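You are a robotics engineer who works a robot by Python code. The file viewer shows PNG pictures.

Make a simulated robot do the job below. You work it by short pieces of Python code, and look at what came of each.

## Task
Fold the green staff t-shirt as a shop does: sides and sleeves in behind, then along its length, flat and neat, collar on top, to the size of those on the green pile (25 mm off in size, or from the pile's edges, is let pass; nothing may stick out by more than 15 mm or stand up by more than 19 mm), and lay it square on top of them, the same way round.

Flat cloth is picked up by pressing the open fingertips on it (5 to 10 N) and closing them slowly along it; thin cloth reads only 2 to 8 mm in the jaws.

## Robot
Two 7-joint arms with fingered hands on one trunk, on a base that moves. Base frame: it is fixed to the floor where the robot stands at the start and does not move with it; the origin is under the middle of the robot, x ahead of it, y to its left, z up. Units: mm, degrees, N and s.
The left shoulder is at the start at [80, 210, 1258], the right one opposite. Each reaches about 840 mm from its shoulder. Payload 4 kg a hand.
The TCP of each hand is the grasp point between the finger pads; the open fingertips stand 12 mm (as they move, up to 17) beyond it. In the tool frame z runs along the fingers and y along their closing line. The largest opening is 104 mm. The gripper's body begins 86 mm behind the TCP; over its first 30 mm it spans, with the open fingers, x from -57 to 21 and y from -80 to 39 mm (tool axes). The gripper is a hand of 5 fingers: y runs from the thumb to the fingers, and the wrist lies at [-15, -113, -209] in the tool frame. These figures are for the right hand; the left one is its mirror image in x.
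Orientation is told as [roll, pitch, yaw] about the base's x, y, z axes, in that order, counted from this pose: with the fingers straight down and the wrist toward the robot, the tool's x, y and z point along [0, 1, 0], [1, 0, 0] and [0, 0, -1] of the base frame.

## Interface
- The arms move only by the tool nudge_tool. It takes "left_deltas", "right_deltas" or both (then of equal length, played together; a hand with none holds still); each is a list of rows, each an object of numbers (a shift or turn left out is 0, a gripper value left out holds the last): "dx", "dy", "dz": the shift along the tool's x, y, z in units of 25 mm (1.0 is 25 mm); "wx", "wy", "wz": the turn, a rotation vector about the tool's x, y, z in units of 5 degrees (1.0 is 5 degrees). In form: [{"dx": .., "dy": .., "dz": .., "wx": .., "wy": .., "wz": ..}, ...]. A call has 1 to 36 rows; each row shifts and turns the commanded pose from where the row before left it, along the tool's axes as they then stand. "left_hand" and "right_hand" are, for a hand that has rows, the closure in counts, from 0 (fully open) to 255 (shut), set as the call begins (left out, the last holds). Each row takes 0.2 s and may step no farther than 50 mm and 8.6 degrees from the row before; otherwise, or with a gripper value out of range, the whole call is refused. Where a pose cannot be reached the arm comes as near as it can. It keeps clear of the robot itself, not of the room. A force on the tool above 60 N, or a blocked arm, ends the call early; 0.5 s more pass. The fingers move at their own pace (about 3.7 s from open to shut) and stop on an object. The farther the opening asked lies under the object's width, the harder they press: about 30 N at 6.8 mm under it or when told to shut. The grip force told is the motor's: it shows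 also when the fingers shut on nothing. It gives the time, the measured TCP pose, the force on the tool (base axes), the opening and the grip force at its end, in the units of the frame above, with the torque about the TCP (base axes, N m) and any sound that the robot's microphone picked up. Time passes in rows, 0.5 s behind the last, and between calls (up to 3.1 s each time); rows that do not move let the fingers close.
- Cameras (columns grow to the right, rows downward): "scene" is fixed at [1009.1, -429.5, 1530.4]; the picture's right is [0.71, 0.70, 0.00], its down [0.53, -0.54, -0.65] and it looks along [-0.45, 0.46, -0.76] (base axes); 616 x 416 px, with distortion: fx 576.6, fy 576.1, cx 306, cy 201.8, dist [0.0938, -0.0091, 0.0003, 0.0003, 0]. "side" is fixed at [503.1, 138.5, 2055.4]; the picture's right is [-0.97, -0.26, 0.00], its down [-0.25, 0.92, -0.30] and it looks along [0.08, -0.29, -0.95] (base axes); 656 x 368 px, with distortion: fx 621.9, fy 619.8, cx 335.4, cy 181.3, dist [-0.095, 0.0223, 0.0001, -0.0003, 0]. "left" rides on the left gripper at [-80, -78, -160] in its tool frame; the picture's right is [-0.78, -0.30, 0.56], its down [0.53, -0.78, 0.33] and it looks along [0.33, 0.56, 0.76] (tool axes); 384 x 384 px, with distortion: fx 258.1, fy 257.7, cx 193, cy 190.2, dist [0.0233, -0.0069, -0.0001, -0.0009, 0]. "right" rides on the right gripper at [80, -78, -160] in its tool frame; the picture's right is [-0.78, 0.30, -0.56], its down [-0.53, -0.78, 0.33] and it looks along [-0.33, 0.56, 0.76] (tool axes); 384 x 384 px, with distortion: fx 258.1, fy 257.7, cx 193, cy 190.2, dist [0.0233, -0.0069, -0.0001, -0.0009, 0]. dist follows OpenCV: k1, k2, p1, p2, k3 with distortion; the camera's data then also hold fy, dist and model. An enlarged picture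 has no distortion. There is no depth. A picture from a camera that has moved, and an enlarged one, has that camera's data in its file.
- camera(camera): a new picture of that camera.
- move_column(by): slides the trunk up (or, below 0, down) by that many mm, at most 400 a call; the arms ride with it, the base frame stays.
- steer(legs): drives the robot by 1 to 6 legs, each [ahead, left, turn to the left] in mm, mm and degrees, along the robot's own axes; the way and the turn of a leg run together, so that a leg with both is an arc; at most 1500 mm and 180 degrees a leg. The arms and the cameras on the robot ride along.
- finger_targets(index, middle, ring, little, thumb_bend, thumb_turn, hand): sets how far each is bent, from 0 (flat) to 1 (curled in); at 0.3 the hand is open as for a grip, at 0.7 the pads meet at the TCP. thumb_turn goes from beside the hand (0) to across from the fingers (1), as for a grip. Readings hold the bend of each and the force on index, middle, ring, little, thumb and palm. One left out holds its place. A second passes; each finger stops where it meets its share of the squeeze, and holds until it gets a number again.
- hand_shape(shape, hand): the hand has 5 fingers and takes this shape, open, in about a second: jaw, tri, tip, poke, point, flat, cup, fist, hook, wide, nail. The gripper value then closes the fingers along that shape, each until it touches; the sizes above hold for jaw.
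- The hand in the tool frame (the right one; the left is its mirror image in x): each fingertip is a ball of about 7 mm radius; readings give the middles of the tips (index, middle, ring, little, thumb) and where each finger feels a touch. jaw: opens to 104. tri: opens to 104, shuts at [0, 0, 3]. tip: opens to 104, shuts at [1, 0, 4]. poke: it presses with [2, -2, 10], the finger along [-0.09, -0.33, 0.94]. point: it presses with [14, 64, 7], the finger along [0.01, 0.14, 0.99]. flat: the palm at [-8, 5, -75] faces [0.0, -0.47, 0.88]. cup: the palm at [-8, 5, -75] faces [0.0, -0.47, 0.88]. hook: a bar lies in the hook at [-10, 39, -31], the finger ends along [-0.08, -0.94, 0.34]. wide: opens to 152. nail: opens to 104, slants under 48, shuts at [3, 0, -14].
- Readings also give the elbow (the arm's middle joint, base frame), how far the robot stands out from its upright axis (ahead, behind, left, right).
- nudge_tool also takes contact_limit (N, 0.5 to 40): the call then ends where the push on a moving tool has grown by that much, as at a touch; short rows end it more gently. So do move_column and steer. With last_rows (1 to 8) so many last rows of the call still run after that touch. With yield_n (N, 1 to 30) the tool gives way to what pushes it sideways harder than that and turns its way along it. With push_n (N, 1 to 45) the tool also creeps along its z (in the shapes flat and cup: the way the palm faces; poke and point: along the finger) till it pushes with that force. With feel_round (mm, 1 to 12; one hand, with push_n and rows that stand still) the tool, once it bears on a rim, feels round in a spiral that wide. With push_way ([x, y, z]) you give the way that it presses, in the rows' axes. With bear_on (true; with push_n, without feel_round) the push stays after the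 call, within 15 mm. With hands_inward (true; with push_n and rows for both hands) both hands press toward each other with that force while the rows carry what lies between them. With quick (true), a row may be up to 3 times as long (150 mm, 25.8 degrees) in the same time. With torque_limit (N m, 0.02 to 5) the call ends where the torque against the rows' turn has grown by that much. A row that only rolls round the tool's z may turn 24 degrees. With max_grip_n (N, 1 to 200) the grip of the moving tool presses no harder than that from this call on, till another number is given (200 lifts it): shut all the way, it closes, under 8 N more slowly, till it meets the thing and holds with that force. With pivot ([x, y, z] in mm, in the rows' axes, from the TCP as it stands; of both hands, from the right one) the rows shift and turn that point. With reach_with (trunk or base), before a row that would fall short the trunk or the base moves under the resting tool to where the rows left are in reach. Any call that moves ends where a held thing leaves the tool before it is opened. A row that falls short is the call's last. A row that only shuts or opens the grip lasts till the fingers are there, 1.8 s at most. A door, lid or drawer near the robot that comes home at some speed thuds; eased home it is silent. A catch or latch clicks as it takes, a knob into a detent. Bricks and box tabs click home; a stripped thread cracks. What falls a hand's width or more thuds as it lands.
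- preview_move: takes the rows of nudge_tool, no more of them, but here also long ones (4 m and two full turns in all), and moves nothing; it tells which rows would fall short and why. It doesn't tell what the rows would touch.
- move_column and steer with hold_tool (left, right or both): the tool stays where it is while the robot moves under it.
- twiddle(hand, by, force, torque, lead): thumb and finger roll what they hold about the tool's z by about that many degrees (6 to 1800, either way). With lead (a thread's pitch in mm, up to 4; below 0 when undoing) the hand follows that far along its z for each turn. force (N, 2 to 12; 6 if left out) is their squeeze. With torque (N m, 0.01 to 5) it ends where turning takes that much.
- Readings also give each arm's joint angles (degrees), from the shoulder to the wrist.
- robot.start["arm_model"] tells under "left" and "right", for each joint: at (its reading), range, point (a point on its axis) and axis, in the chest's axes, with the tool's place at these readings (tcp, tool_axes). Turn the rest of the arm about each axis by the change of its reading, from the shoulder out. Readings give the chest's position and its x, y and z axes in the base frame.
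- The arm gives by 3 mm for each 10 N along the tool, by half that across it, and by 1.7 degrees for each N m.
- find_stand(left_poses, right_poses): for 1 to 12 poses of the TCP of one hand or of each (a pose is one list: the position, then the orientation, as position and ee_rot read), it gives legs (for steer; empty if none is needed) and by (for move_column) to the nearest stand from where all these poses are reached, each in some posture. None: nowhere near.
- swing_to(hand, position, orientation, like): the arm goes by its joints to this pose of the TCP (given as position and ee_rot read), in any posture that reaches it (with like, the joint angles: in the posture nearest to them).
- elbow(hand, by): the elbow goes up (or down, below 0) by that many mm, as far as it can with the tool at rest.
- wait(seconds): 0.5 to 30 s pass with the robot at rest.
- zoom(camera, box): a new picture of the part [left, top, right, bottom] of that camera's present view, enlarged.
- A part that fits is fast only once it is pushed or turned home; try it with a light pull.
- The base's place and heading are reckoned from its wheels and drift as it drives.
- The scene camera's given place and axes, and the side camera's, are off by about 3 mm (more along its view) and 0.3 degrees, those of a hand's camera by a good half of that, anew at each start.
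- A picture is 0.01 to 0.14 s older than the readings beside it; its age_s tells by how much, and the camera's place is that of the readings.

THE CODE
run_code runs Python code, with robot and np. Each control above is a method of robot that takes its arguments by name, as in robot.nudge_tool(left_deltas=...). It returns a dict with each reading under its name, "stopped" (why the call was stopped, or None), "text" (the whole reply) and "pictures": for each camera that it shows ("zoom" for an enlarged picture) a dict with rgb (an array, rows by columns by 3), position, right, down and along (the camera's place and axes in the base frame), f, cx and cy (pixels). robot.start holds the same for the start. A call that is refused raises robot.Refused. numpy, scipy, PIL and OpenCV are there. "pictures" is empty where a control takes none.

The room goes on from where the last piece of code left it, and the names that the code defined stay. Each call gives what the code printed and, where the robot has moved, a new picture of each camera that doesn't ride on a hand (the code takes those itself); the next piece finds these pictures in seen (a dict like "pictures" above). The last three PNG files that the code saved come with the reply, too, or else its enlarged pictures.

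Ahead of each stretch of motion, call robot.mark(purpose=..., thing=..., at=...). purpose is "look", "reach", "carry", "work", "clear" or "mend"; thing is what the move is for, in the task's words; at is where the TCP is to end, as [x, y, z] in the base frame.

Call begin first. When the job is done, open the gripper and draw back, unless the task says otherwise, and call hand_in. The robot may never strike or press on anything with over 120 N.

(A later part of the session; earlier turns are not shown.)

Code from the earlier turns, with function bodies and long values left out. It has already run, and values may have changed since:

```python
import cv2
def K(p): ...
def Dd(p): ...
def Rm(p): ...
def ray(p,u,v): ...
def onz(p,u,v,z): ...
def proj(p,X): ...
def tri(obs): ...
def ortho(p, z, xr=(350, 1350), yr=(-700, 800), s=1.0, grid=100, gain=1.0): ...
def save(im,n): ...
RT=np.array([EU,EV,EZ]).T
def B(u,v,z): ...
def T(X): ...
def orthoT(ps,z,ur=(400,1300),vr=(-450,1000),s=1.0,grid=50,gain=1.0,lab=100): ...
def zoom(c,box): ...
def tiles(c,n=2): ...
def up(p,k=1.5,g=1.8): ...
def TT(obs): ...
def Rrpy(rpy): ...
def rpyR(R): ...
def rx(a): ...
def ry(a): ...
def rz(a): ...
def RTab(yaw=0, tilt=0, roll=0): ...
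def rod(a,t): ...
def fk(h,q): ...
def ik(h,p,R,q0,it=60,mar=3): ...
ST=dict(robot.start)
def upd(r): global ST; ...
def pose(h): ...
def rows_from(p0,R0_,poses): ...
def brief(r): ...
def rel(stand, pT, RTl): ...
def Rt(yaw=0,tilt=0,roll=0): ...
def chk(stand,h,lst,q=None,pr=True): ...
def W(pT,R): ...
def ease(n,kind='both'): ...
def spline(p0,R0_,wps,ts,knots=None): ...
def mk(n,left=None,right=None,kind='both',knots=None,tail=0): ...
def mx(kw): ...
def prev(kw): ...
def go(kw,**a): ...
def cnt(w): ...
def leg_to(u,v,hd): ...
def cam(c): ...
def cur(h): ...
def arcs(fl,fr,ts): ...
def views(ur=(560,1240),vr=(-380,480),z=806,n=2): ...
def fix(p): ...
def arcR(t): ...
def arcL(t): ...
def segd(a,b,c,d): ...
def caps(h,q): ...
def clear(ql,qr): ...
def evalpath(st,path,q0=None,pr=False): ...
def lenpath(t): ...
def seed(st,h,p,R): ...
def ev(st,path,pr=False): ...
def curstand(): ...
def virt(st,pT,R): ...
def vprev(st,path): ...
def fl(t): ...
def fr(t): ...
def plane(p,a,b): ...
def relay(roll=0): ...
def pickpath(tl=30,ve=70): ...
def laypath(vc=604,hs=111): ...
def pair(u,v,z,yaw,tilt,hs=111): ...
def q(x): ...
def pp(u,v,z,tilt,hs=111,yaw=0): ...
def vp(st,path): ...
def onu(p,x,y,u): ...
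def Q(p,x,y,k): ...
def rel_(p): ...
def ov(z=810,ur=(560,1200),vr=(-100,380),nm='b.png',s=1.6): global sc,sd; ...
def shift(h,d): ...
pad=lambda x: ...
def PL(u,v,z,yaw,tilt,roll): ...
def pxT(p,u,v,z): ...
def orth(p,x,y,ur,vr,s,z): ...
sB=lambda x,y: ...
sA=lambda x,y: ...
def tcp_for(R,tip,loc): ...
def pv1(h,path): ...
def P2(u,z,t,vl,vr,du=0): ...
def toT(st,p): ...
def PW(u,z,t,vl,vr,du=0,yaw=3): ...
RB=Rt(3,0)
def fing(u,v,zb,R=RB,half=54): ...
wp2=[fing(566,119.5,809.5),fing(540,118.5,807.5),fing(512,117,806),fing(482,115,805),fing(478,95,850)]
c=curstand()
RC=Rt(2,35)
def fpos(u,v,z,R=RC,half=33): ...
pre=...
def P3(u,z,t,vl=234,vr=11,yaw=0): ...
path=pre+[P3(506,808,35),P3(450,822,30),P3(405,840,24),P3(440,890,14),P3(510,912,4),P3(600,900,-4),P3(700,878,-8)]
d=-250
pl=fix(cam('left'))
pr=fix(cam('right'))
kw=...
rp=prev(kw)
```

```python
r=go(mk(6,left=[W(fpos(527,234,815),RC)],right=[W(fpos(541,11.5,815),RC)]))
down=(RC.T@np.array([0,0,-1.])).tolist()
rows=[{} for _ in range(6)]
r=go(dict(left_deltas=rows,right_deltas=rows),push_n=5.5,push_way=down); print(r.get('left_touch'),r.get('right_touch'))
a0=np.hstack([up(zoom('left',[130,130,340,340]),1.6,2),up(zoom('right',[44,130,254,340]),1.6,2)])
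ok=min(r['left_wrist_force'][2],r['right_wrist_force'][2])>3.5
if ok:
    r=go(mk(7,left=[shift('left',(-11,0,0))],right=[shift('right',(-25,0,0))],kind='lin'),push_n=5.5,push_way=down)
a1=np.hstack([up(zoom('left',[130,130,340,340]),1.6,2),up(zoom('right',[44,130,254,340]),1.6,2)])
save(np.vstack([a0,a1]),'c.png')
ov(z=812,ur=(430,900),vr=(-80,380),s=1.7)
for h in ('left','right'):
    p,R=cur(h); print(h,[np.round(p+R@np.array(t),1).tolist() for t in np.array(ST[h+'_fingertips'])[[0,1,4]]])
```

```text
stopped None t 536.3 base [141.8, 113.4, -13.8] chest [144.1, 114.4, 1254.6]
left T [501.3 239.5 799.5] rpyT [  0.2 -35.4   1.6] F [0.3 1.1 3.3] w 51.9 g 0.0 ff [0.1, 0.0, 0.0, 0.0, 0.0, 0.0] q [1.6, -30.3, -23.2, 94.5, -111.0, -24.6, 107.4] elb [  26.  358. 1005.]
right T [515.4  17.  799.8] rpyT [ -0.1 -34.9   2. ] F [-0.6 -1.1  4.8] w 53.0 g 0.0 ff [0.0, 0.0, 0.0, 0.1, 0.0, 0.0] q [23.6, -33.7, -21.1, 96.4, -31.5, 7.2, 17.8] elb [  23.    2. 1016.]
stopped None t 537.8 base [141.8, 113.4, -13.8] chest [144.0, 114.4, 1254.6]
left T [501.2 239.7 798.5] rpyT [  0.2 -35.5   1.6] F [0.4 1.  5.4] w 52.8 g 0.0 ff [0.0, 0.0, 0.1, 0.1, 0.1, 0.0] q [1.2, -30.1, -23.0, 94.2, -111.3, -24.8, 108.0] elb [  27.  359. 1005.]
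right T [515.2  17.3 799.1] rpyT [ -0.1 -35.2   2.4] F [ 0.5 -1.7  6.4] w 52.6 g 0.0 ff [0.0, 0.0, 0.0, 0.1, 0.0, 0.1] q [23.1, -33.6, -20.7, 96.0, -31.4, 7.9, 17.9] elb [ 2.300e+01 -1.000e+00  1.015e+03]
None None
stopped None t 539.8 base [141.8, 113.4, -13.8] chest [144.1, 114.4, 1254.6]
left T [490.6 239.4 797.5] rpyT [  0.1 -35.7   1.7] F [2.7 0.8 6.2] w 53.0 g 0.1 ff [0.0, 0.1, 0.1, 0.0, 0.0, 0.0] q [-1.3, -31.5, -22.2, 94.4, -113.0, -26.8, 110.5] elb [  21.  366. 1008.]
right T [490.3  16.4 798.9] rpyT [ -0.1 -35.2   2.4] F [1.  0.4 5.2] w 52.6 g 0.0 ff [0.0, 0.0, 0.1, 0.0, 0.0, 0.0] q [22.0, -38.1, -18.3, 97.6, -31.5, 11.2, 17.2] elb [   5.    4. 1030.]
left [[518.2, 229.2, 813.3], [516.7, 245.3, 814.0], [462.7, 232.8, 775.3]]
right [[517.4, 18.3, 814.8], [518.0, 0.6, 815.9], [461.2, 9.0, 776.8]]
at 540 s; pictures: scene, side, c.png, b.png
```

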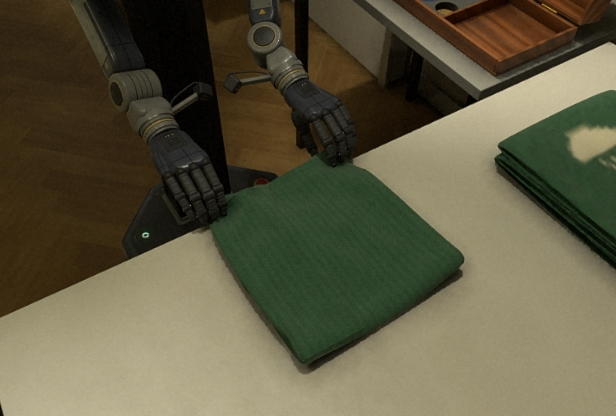

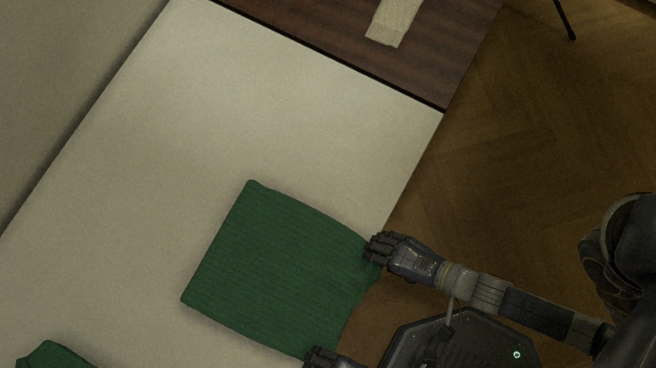

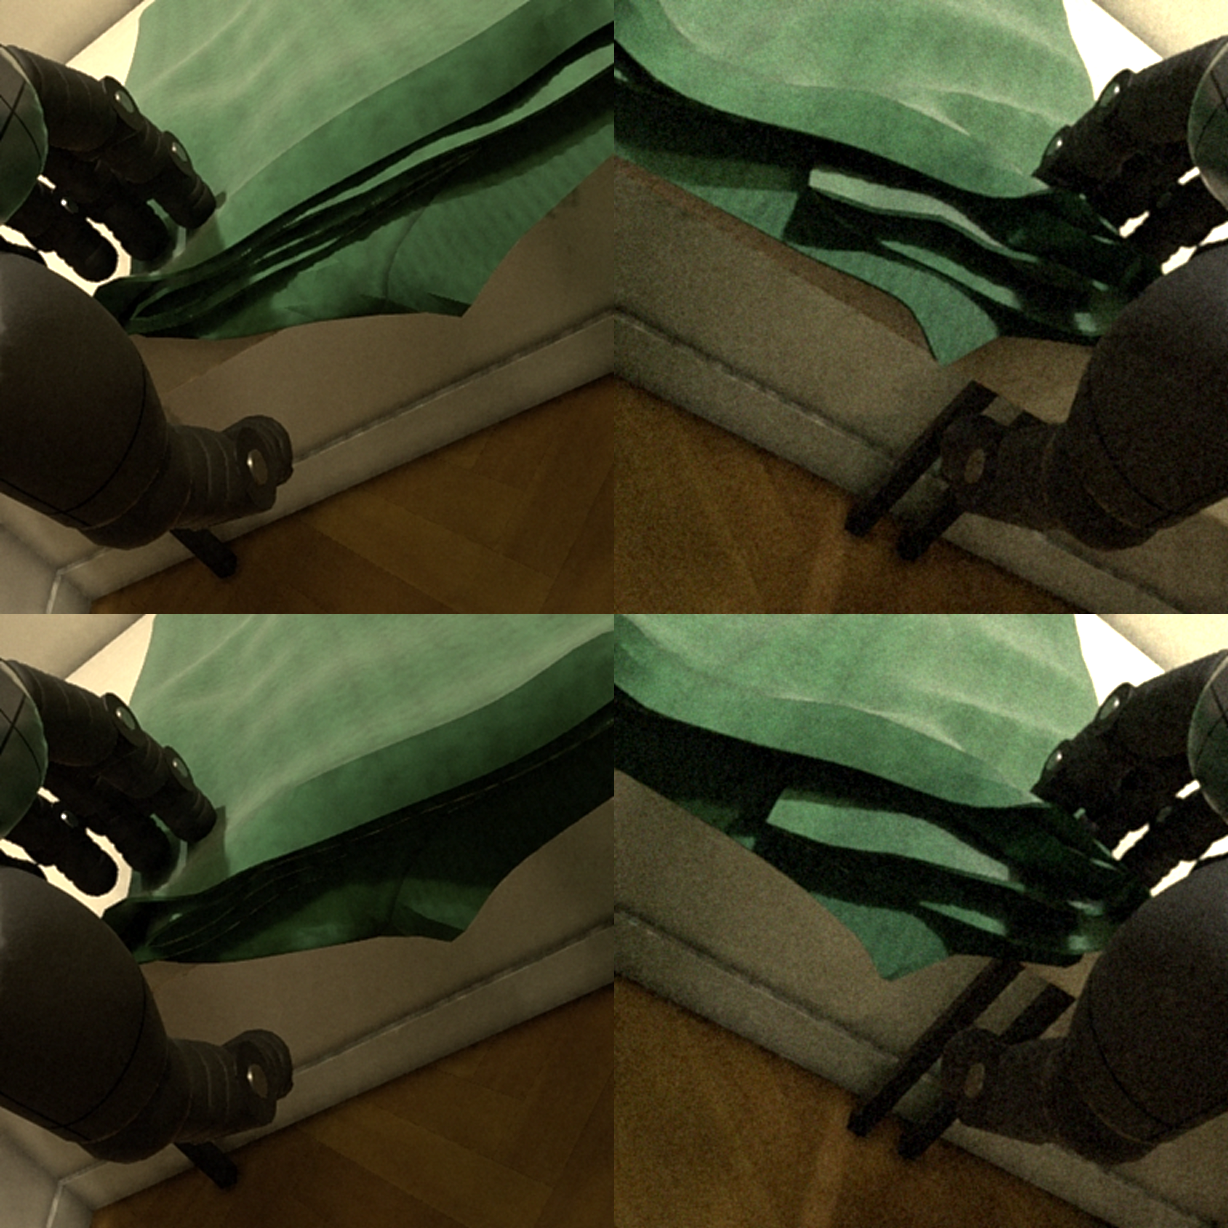

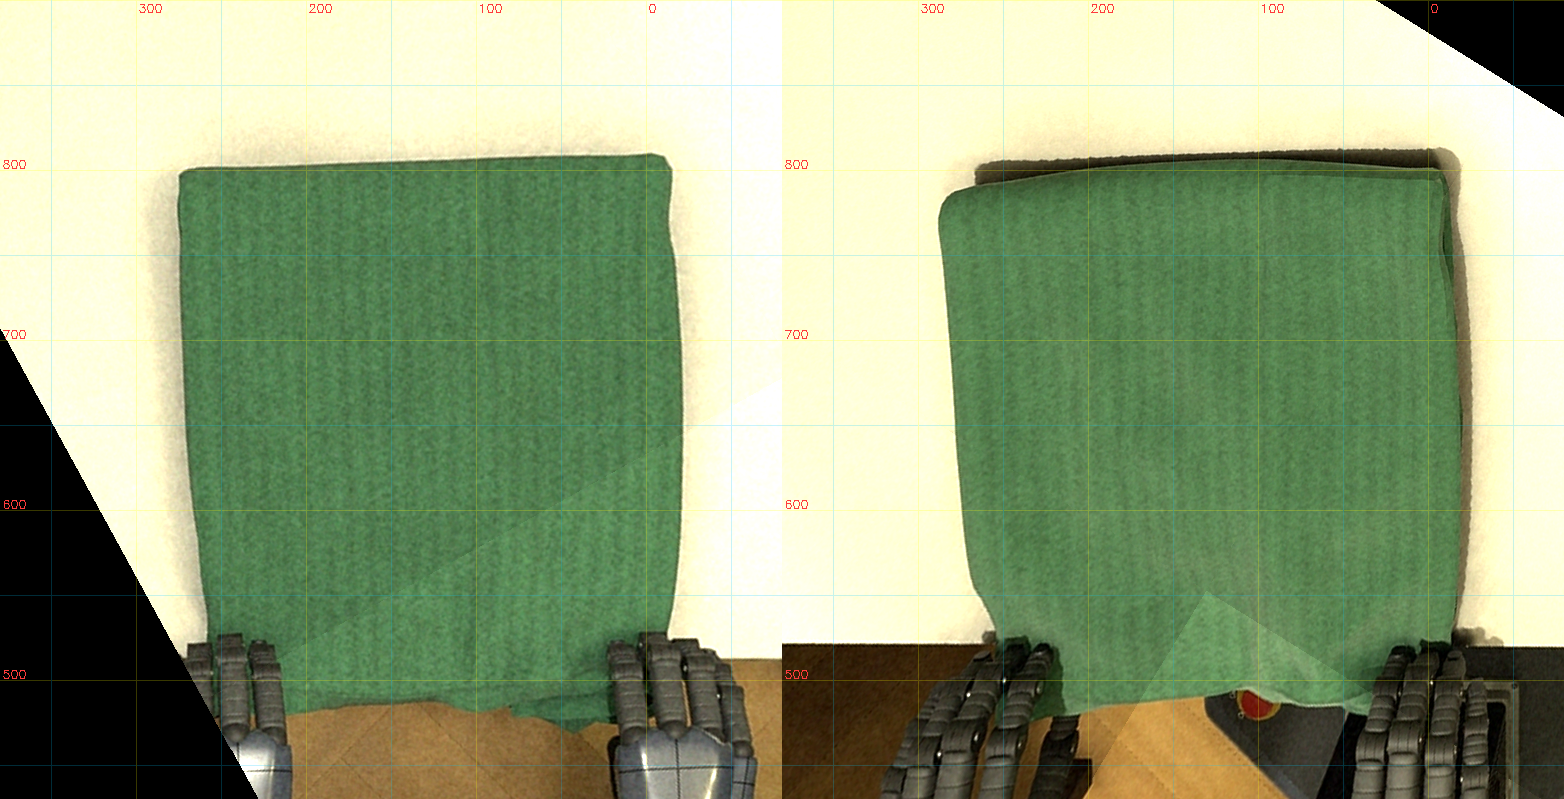

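```python
yv=RC[:,1]
kw=mk(9,left=[shift('left',26*yv+[-3,0,1.5])],right=[shift('right',26*yv+[-3,0,1.5])],kind='lin',tail=4)
r=go(kw,left_hand=255,right_hand=255)
print(r.get('left_touch'),r.get('right_touch'))
save(np.hstack([up(zoom('left',[130,130,340,340]),2,2.6),up(zoom('right',[44,130,254,340]),2,2.6)]),'c.png')
save(up(zoom('scene',[175,100,385,260]),2.4,2.8),'a.png')
```

```text
stopped None t 543.2 base [141.8, 113.4, -13.8] chest [143.9, 114.6, 1254.6]
left T [507.6 239.8 811.8] rpyT [ -0.1 -35.1   1.8] F [-1.2  0.2  2.5] w 12.2 g 20.8 ff [0.1, 0.0, 0.1, 0.0, 0.0, 0.0] q [4.9, -30.6, -24.6, 97.1, -106.3, -22.0, 101.1] elb [  25.  349. 1006.]
right T [508.5  17.9 816.4] rpyT [  0.  -35.2   2.4] F [-0.8  0.1  7. ] w 0.0 g 29.9 ff [0.1, 0.0, 0.0, 0.1, 0.1, 0.0] q [20.7, -35.6, -19.8, 100.4, -31.2, 5.5, 18.1] elb [  12.   -4. 1022.]
None None
at 544 s; pictures: scene, side, c.png, a.png
```

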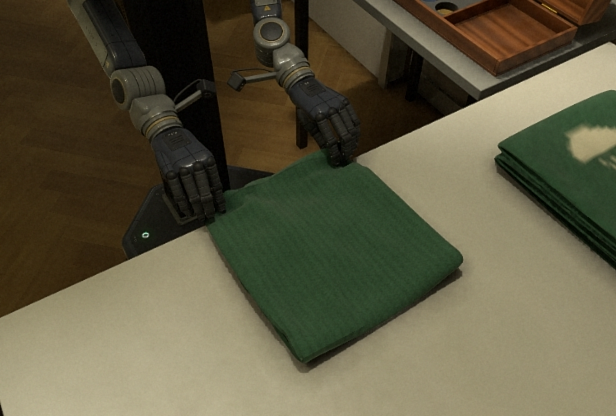

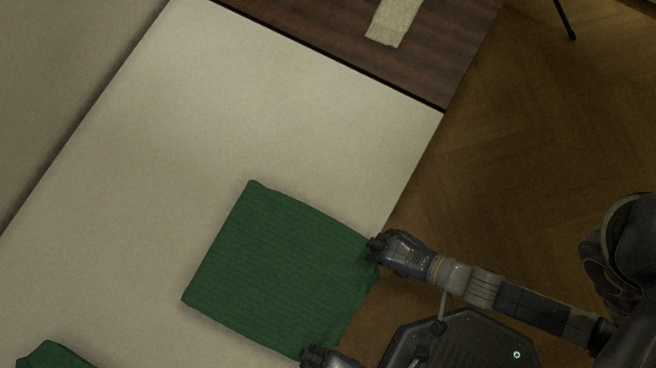

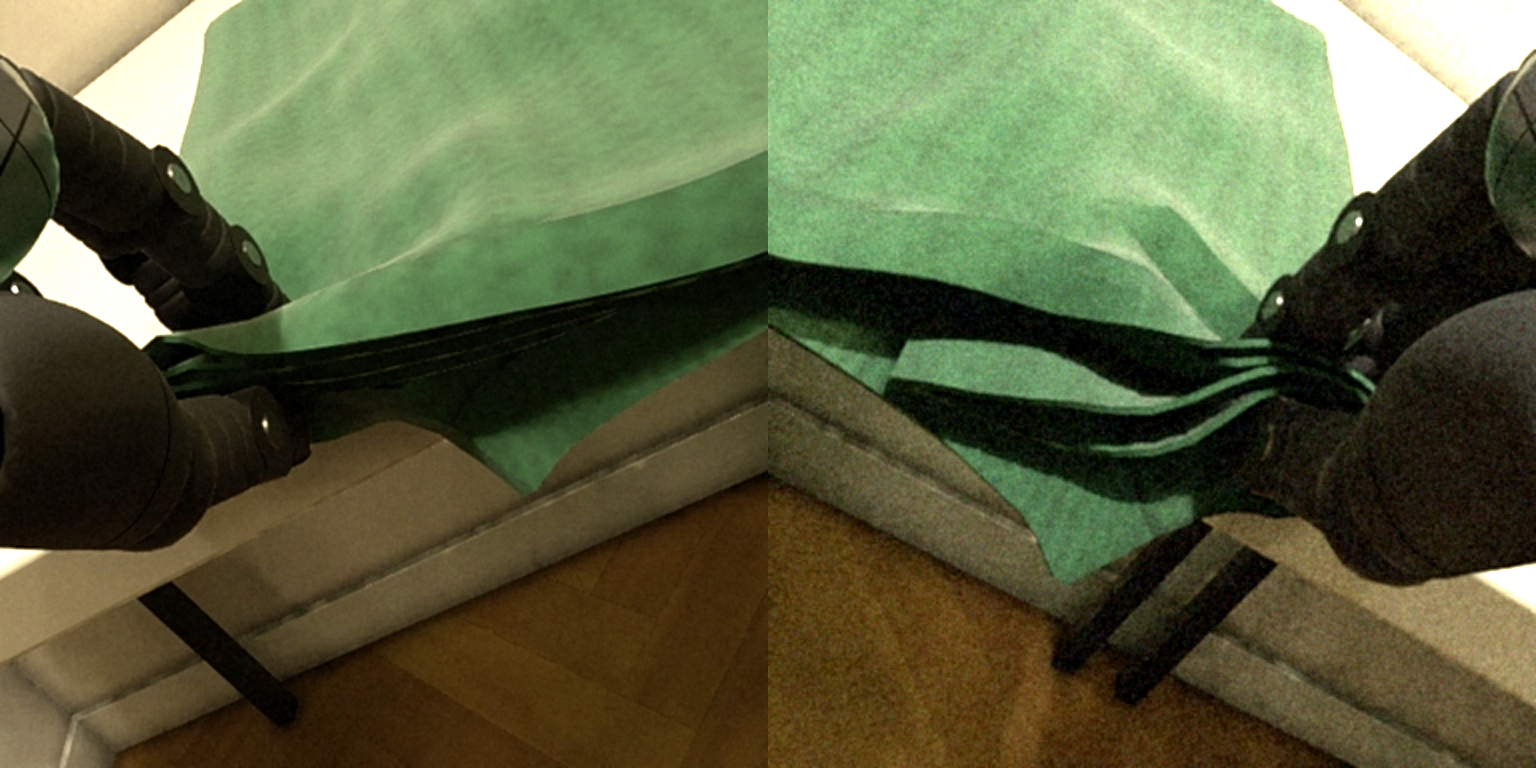

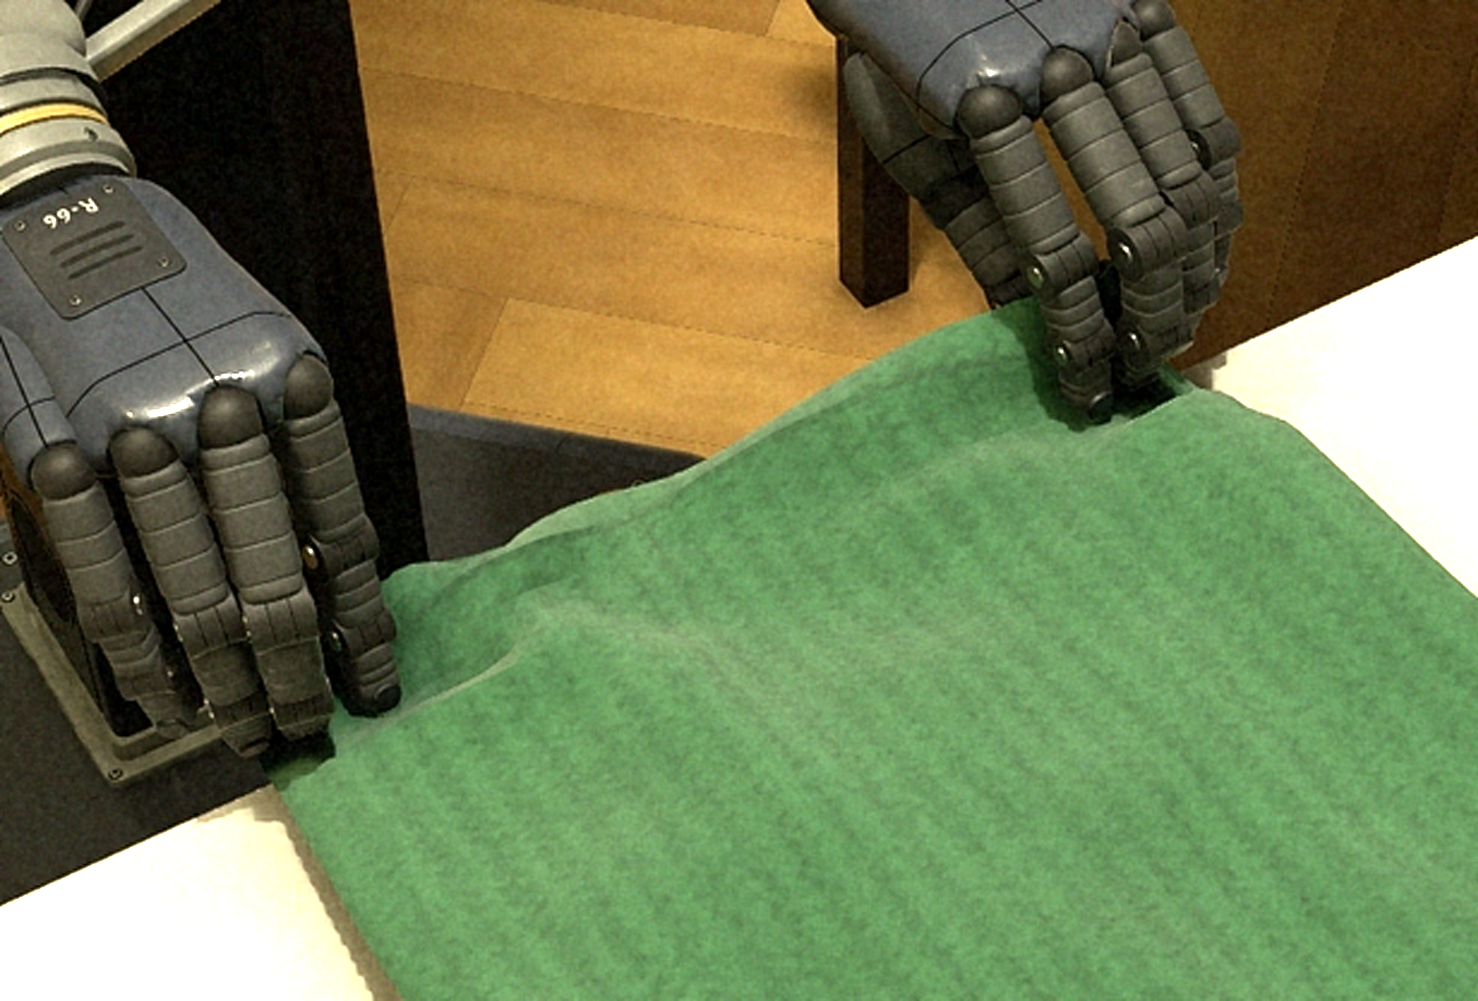

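```python
def avgzoom(c,box,n=6):
    ps=[zoom(c,box) for _ in range(n)]; p=dict(ps[0]); p['rgb']=np.mean([q['rgb'] for q in ps],0); return p
def gam(p,k=2,g=0.5,gain=1.0):
    im=cv2.resize(np.asarray(p['rgb'],np.float32),None,fx=k,fy=k,interpolation=cv2.INTER_CUBIC)
    return np.clip(255*gain*(np.clip(im,0,255)/255)**g,0,255).astype(np.uint8)
zl=avgzoom('left',[160,195,280,295]); zr=avgzoom('right',[110,195,230,295])
save(np.hstack([gam(zl,2,0.45,1.7),gam(zr,2,0.45,1.7)]),'c.png')
zl2=avgzoom('left',[300,120,384,260]); save(gam(cam('left'),2.5,0.5,1.3),'b.png')
save(gam(avgzoom('scene',[185,185,255,245]),2,0.6,1.8),'a.png')
print(ST['left_fingertips'],ST['right_fingertips'])
```

```text
[[-6.7, 16.2, 4.9], [11.2, 31.8, 3.2], [27.6, 0.8, 0.2], [42.9, 1.7, -11.7], [0.1, -5.4, 3.8]] [[5.9, 4.4, 4.5], [-14.0, 4.0, 3.7], [-26.7, 0.3, 1.1], [-42.9, 2.3, -11.8], [0.6, -9.7, 2.9]]
at 544 s; pictures: c.png, b.png, a.png
```

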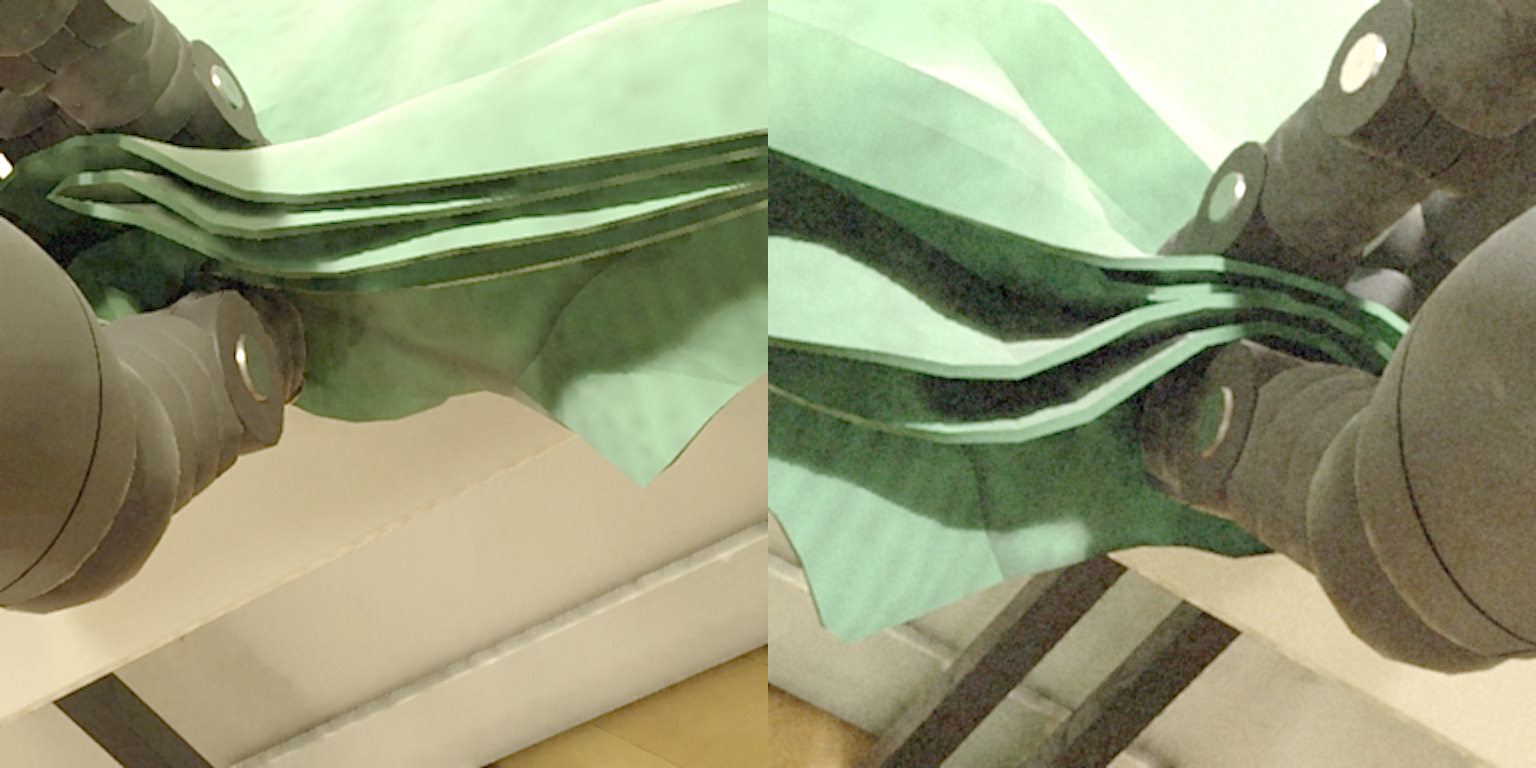

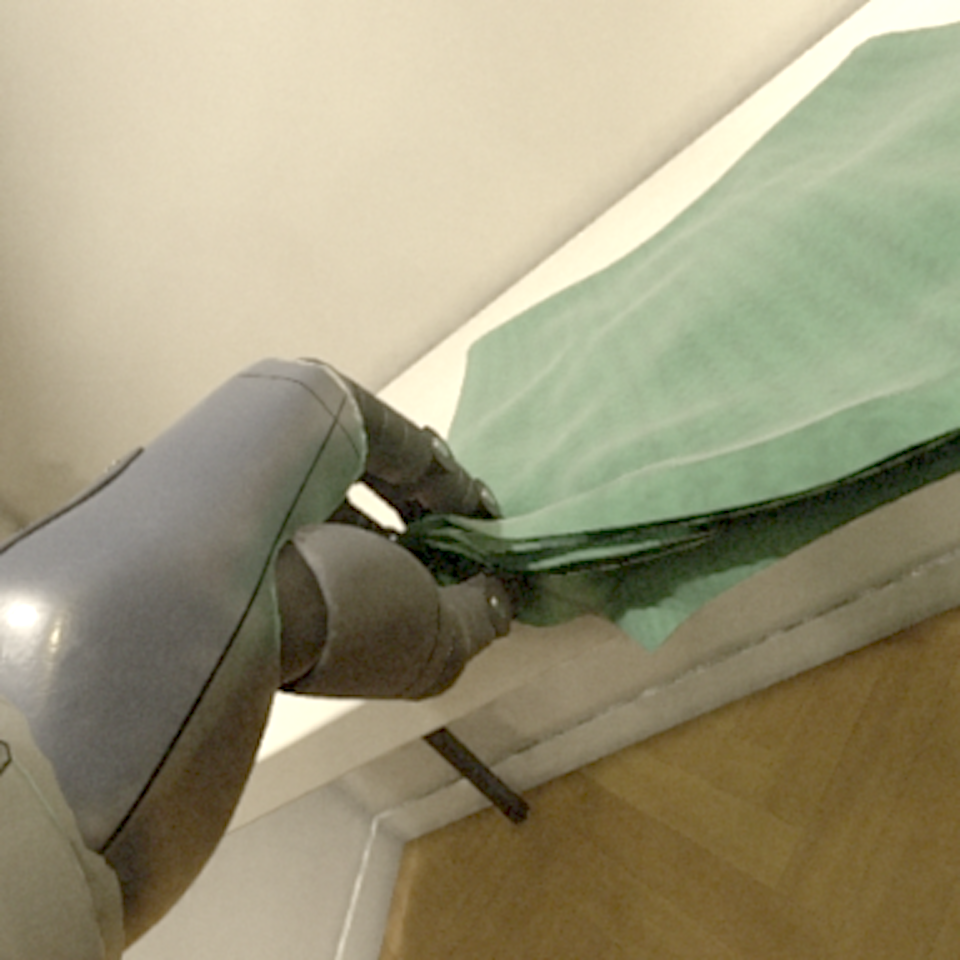

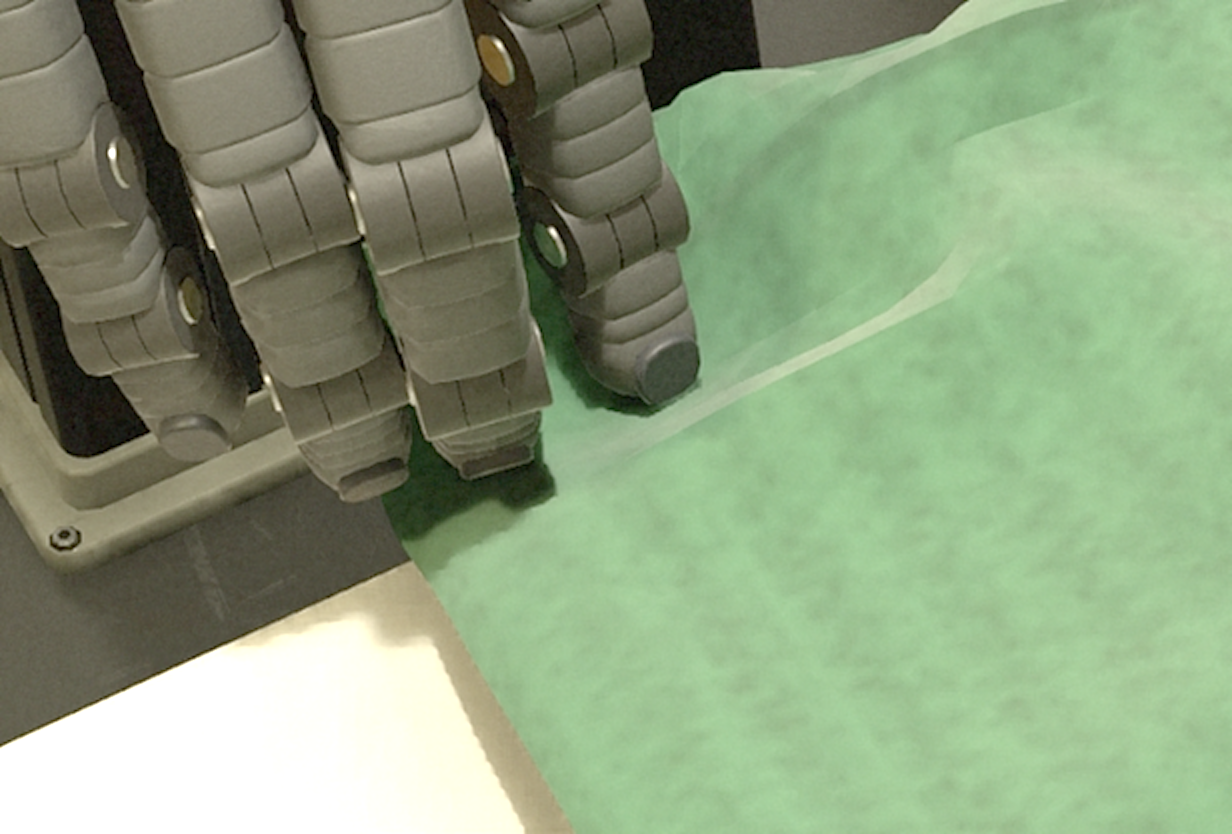

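```python
RD=Rt(1,56)
def tpos(u,v,z,R=RD,half=43): 
    p=tcp_for(R,(u,0,z),(0,-half,2.7)); p[1]=v; return p
robot.mark(purpose='mend',thing='folded green t-shirt, shoulder corners with the hem',at=W((503,234,810),RD)[0].tolist())
pL,_=cur('left'); pR,_=cur('right')
kw=mk(15,left=[W(pL+[-3,0,3],Rt(1.5,38)),W(tpos(468,234,757),RD)],right=[W(pR+[-4,0,0],Rt(2,38)),W(tpos(468,11,757),RD)],kind='lin',knots=np.array([0,4,15])/15)
rp=prev(kw); print(tpos(468,234,757))
if 'every row is in reach' in rp['text']:
    r=go(kw,left_hand=cnt(72),right_hand=cnt(72))
    zl=fix(avgzoom('left',[130,130,350,350],3)); zr=fix(avgzoom('right',[34,130,254,350],3))
    save(np.hstack([gam(zl,2,0.55,1.6),gam(zr,2,0.55,1.6)]),'c.png')
    ov(z=812,ur=(430,900),vr=(-80,380),s=1.7)
```

```text
left_deltas 15 max mm 3.8 max deg 1.6
right_deltas 15 max mm 3.6 max deg 1.6
every row is in reach
left fingertips at the last pose, as now bent (base frame): [[550.0, 110.0, 805.0], [553.0, 124.0, 811.0], [551.0, 142.0, 807.0], [546.0, 159.0, 815.0], [538.0, 118.0, 793.0]]
right fingertips at the last pose, as now bent (base frame): [[489.0, -95.0, 792.0], [485.0, -115.0, 793.0], [478.0, -126.0, 792.0], [465.0, -140.0, 801.0], [479.0, -99.0, 781.0]]
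[489.80357211 234.         794.15843646]
stopped None t 547.7 base [141.8, 113.4, -13.8] chest [144.6, 114.4, 1254.9]
left T [494.1 239.4 793.6] rpyT [  0.4 -55.8   0.9] F [0.3 1.  2.8] w 71.1 g 0.0 ff [0.0, 0.1, 0.0, 0.1, 0.0, 0.0] q [-21.0, -23.5, -16.1, 74.2, -134.6, -56.5, 140.6] elb [ 68. 409. 988.]
right T [492.5  16.4 792.5] rpyT [  0.  -55.8   0.9] F [-0.6 -0.   4.1] w 71.1 g 0.1 ff [0.0, 0.0, 0.1, 0.0, 0.1, 0.0] q [25.2, -32.9, -17.6, 76.2, -15.8, 47.4, 1.8] elb [  28.    6. 1013.]
at 548 s; pictures: scene, side, c.png, b.png
```

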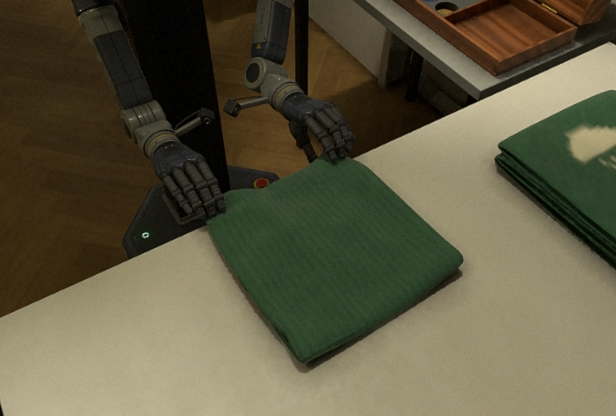

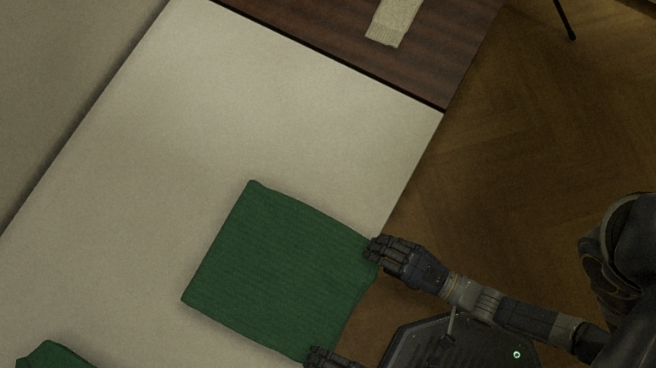

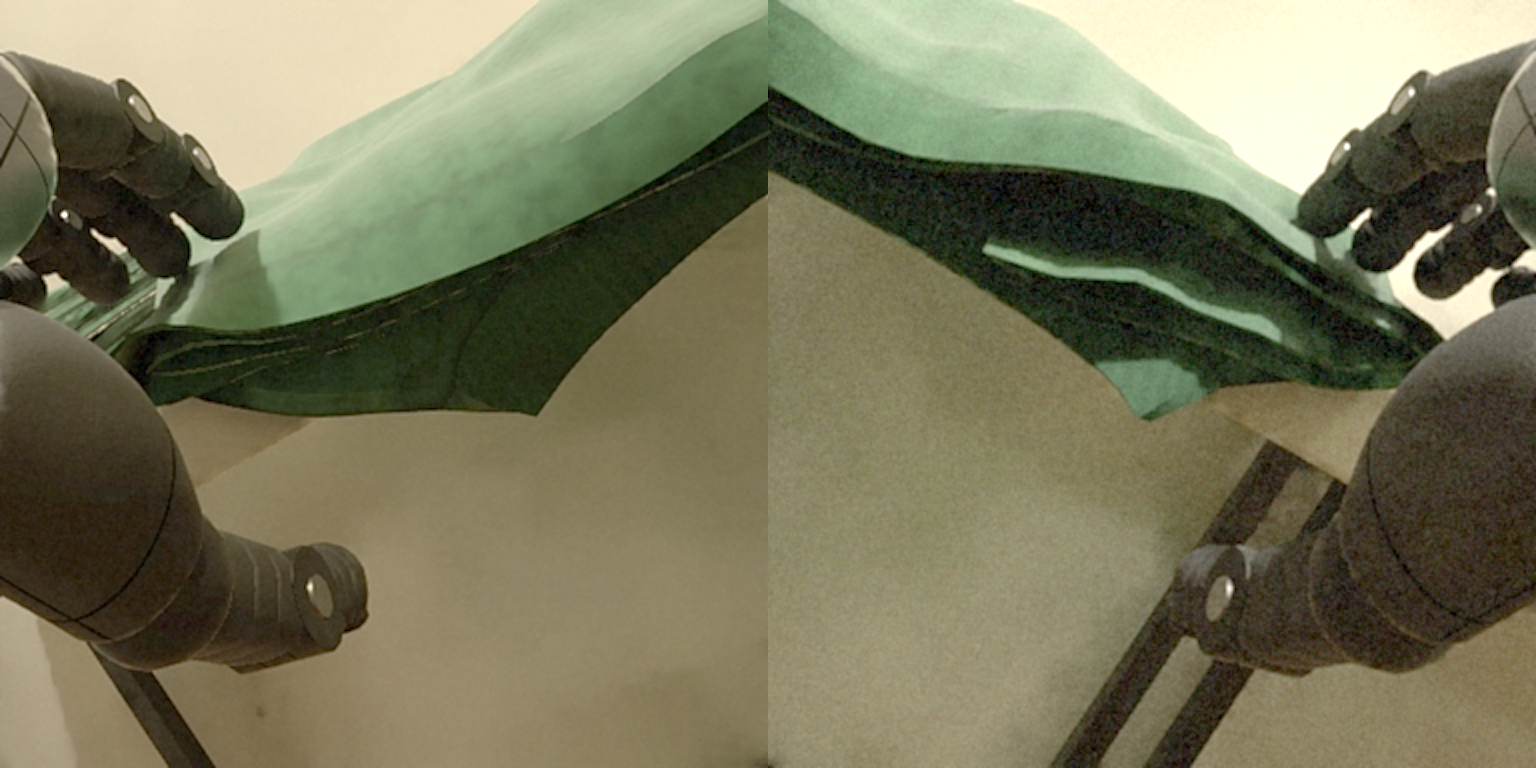

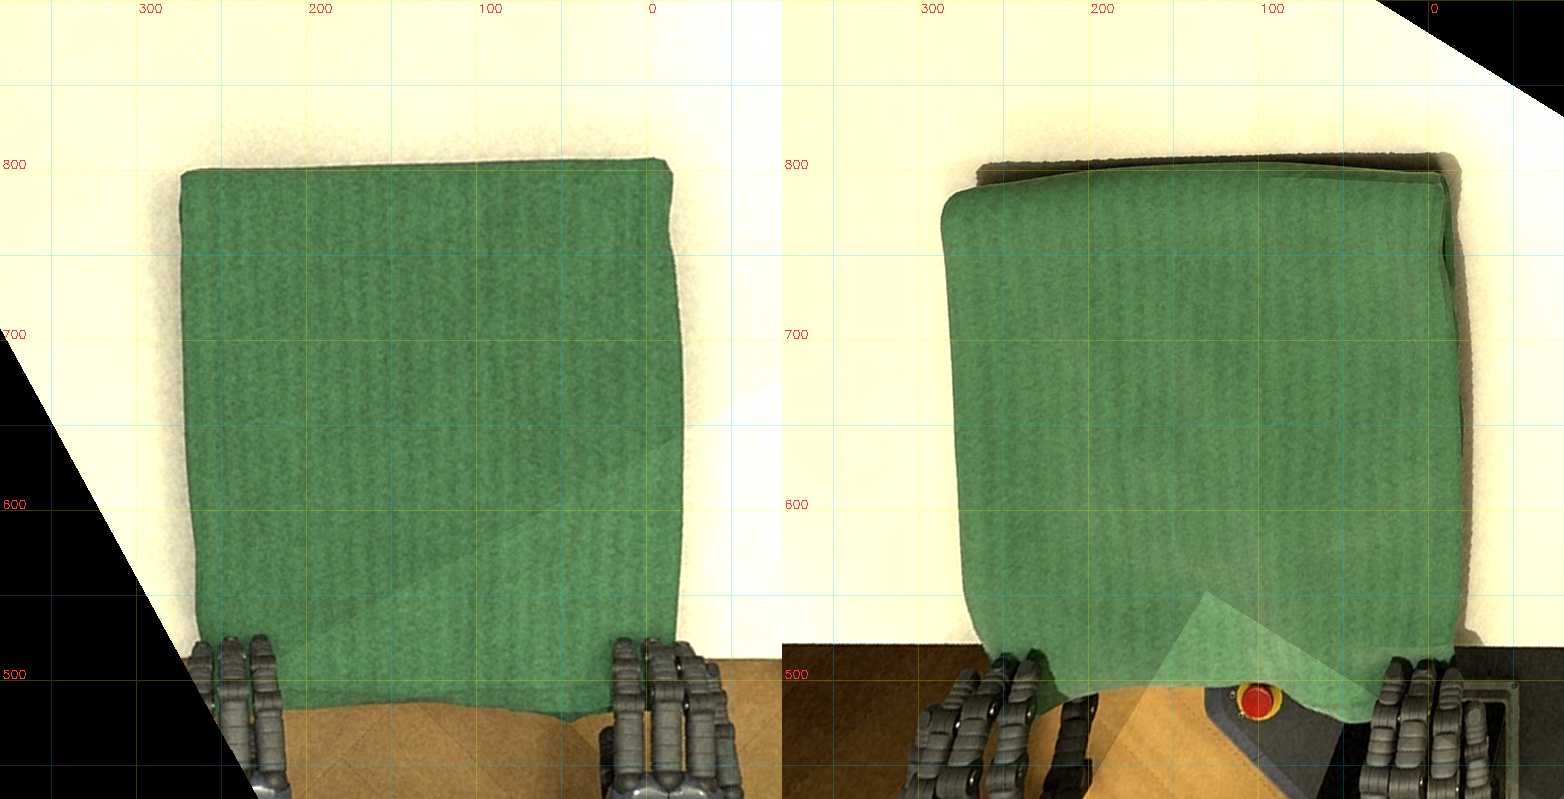

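```python
def gridov(p,im,k,v,us=(470,480,490,500,513),zs=(760,770,780,790,800,810)):
    im=im.copy()
    for u in us:
        q=proj(p,np.array([[u,v,z] for z in zs])@RT.T); q=((q+.5)*k-.5).astype(int)
        cv2.polylines(im,[q],False,(255,0,0),1); cv2.putText(im,str(u),tuple(q[0]+[-10,14]),0,0.45,(255,0,0),1)
    for z in zs:
        q=proj(p,np.array([[u,v,z] for u in us])@RT.T); q=((q+.5)*k-.5).astype(int)
        cv2.polylines(im,[q],False,(0,0,255),1); cv2.putText(im,str(z),tuple(q[-1]+[4,0]),0,0.45,(0,0,255),1)
    return im
zl=fix(avgzoom('left',[160,190,290,320],3)); zr=fix(avgzoom('right',[94,190,224,320],3))
save(np.hstack([gridov(zl,gam(zl,2,0.45,1.7),2,234),gridov(zr,gam(zr,2,0.45,1.7),2,11)]),'c.png')
print(T(zl['position']),T(zr['position']))
```

```text
[316.35263818 149.65774149 819.        ] [312.2478836   88.37421198 818.4       ]
at 548 s; pictures: c.png
```

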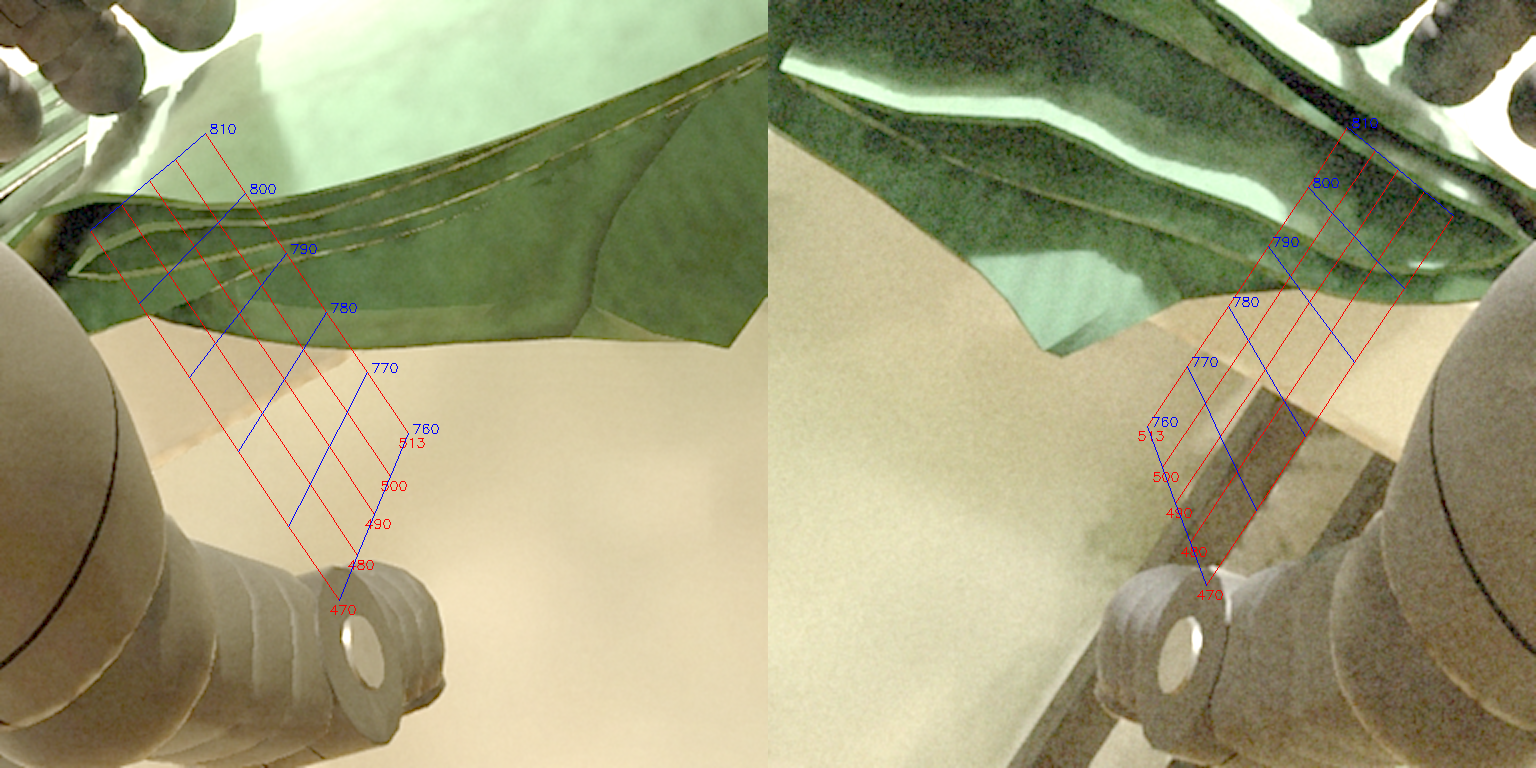

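```python
kw=mk(13,left=[W(tpos(490,234,763),RD),W(tpos(499,234,772),RD),W(tpos(499.5,234,802),RD)],right=[W(tpos(490,11,763),RD),W(tpos(499,11,772),RD),W(tpos(499.5,11,802),RD)],knots=np.array([0,.36,.56,1]))
rp=prev(kw)
if 'every row is in reach' in rp['text']:
    r=go(kw,contact_limit=8)
    print(r.get('left_touch'),r.get('right_touch'))
    zl=fix(avgzoom('left',[150,170,320,340],3)); zr=fix(avgzoom('right',[64,170,234,340],3))
    save(np.hstack([gam(zl,2,0.5,1.6),gam(zr,2,0.5,1.6)]),'c.png')
```

```text
left_deltas 13 max mm 6.8 max deg 0.1
right_deltas 13 max mm 7.0 max deg 0.1
every row is in reach
left fingertips at the last pose, as now bent (base frame): [[591.0, 98.0, 872.0], [595.0, 115.0, 872.0], [596.0, 132.0, 875.0], [589.0, 149.0, 883.0], [544.0, 115.0, 801.0]]
right fingertips at the last pose, as now bent (base frame): [[542.0, -107.0, 872.0], [538.0, -123.0, 872.0], [532.0, -140.0, 875.0], [518.0, -151.0, 880.0], [492.0, -102.0, 801.0]]
stopped None t 550.9 base [141.8, 113.4, -13.8] chest [144.6, 114.4, 1254.1]
left T [524.  240.7 838.4] rpyT [ -0.1 -56.    0.9] F [-0.4 -0.2  0.4] w 71.1 g 0.1 ff [0.0, 0.0, 0.0, 0.0, 0.0, 0.0] q [-19.2, -24.3, -13.6, 84.7, -133.5, -46.7, 135.7] elb [ 61. 406. 989.]
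right T [524.9  17.5 838.4] rpyT [ -0.4 -56.1   1.3] F [ 0.2 -1.8  3.8] w 71.1 g 0.1 ff [0.1, 0.0, 0.0, 0.0, 0.1, 0.0] q [25.2, -32.9, -20.5, 86.6, -15.6, 37.0, 1.7] elb [  28.    5. 1012.]
None None
at 551 s; pictures: scene, side, c.png
```

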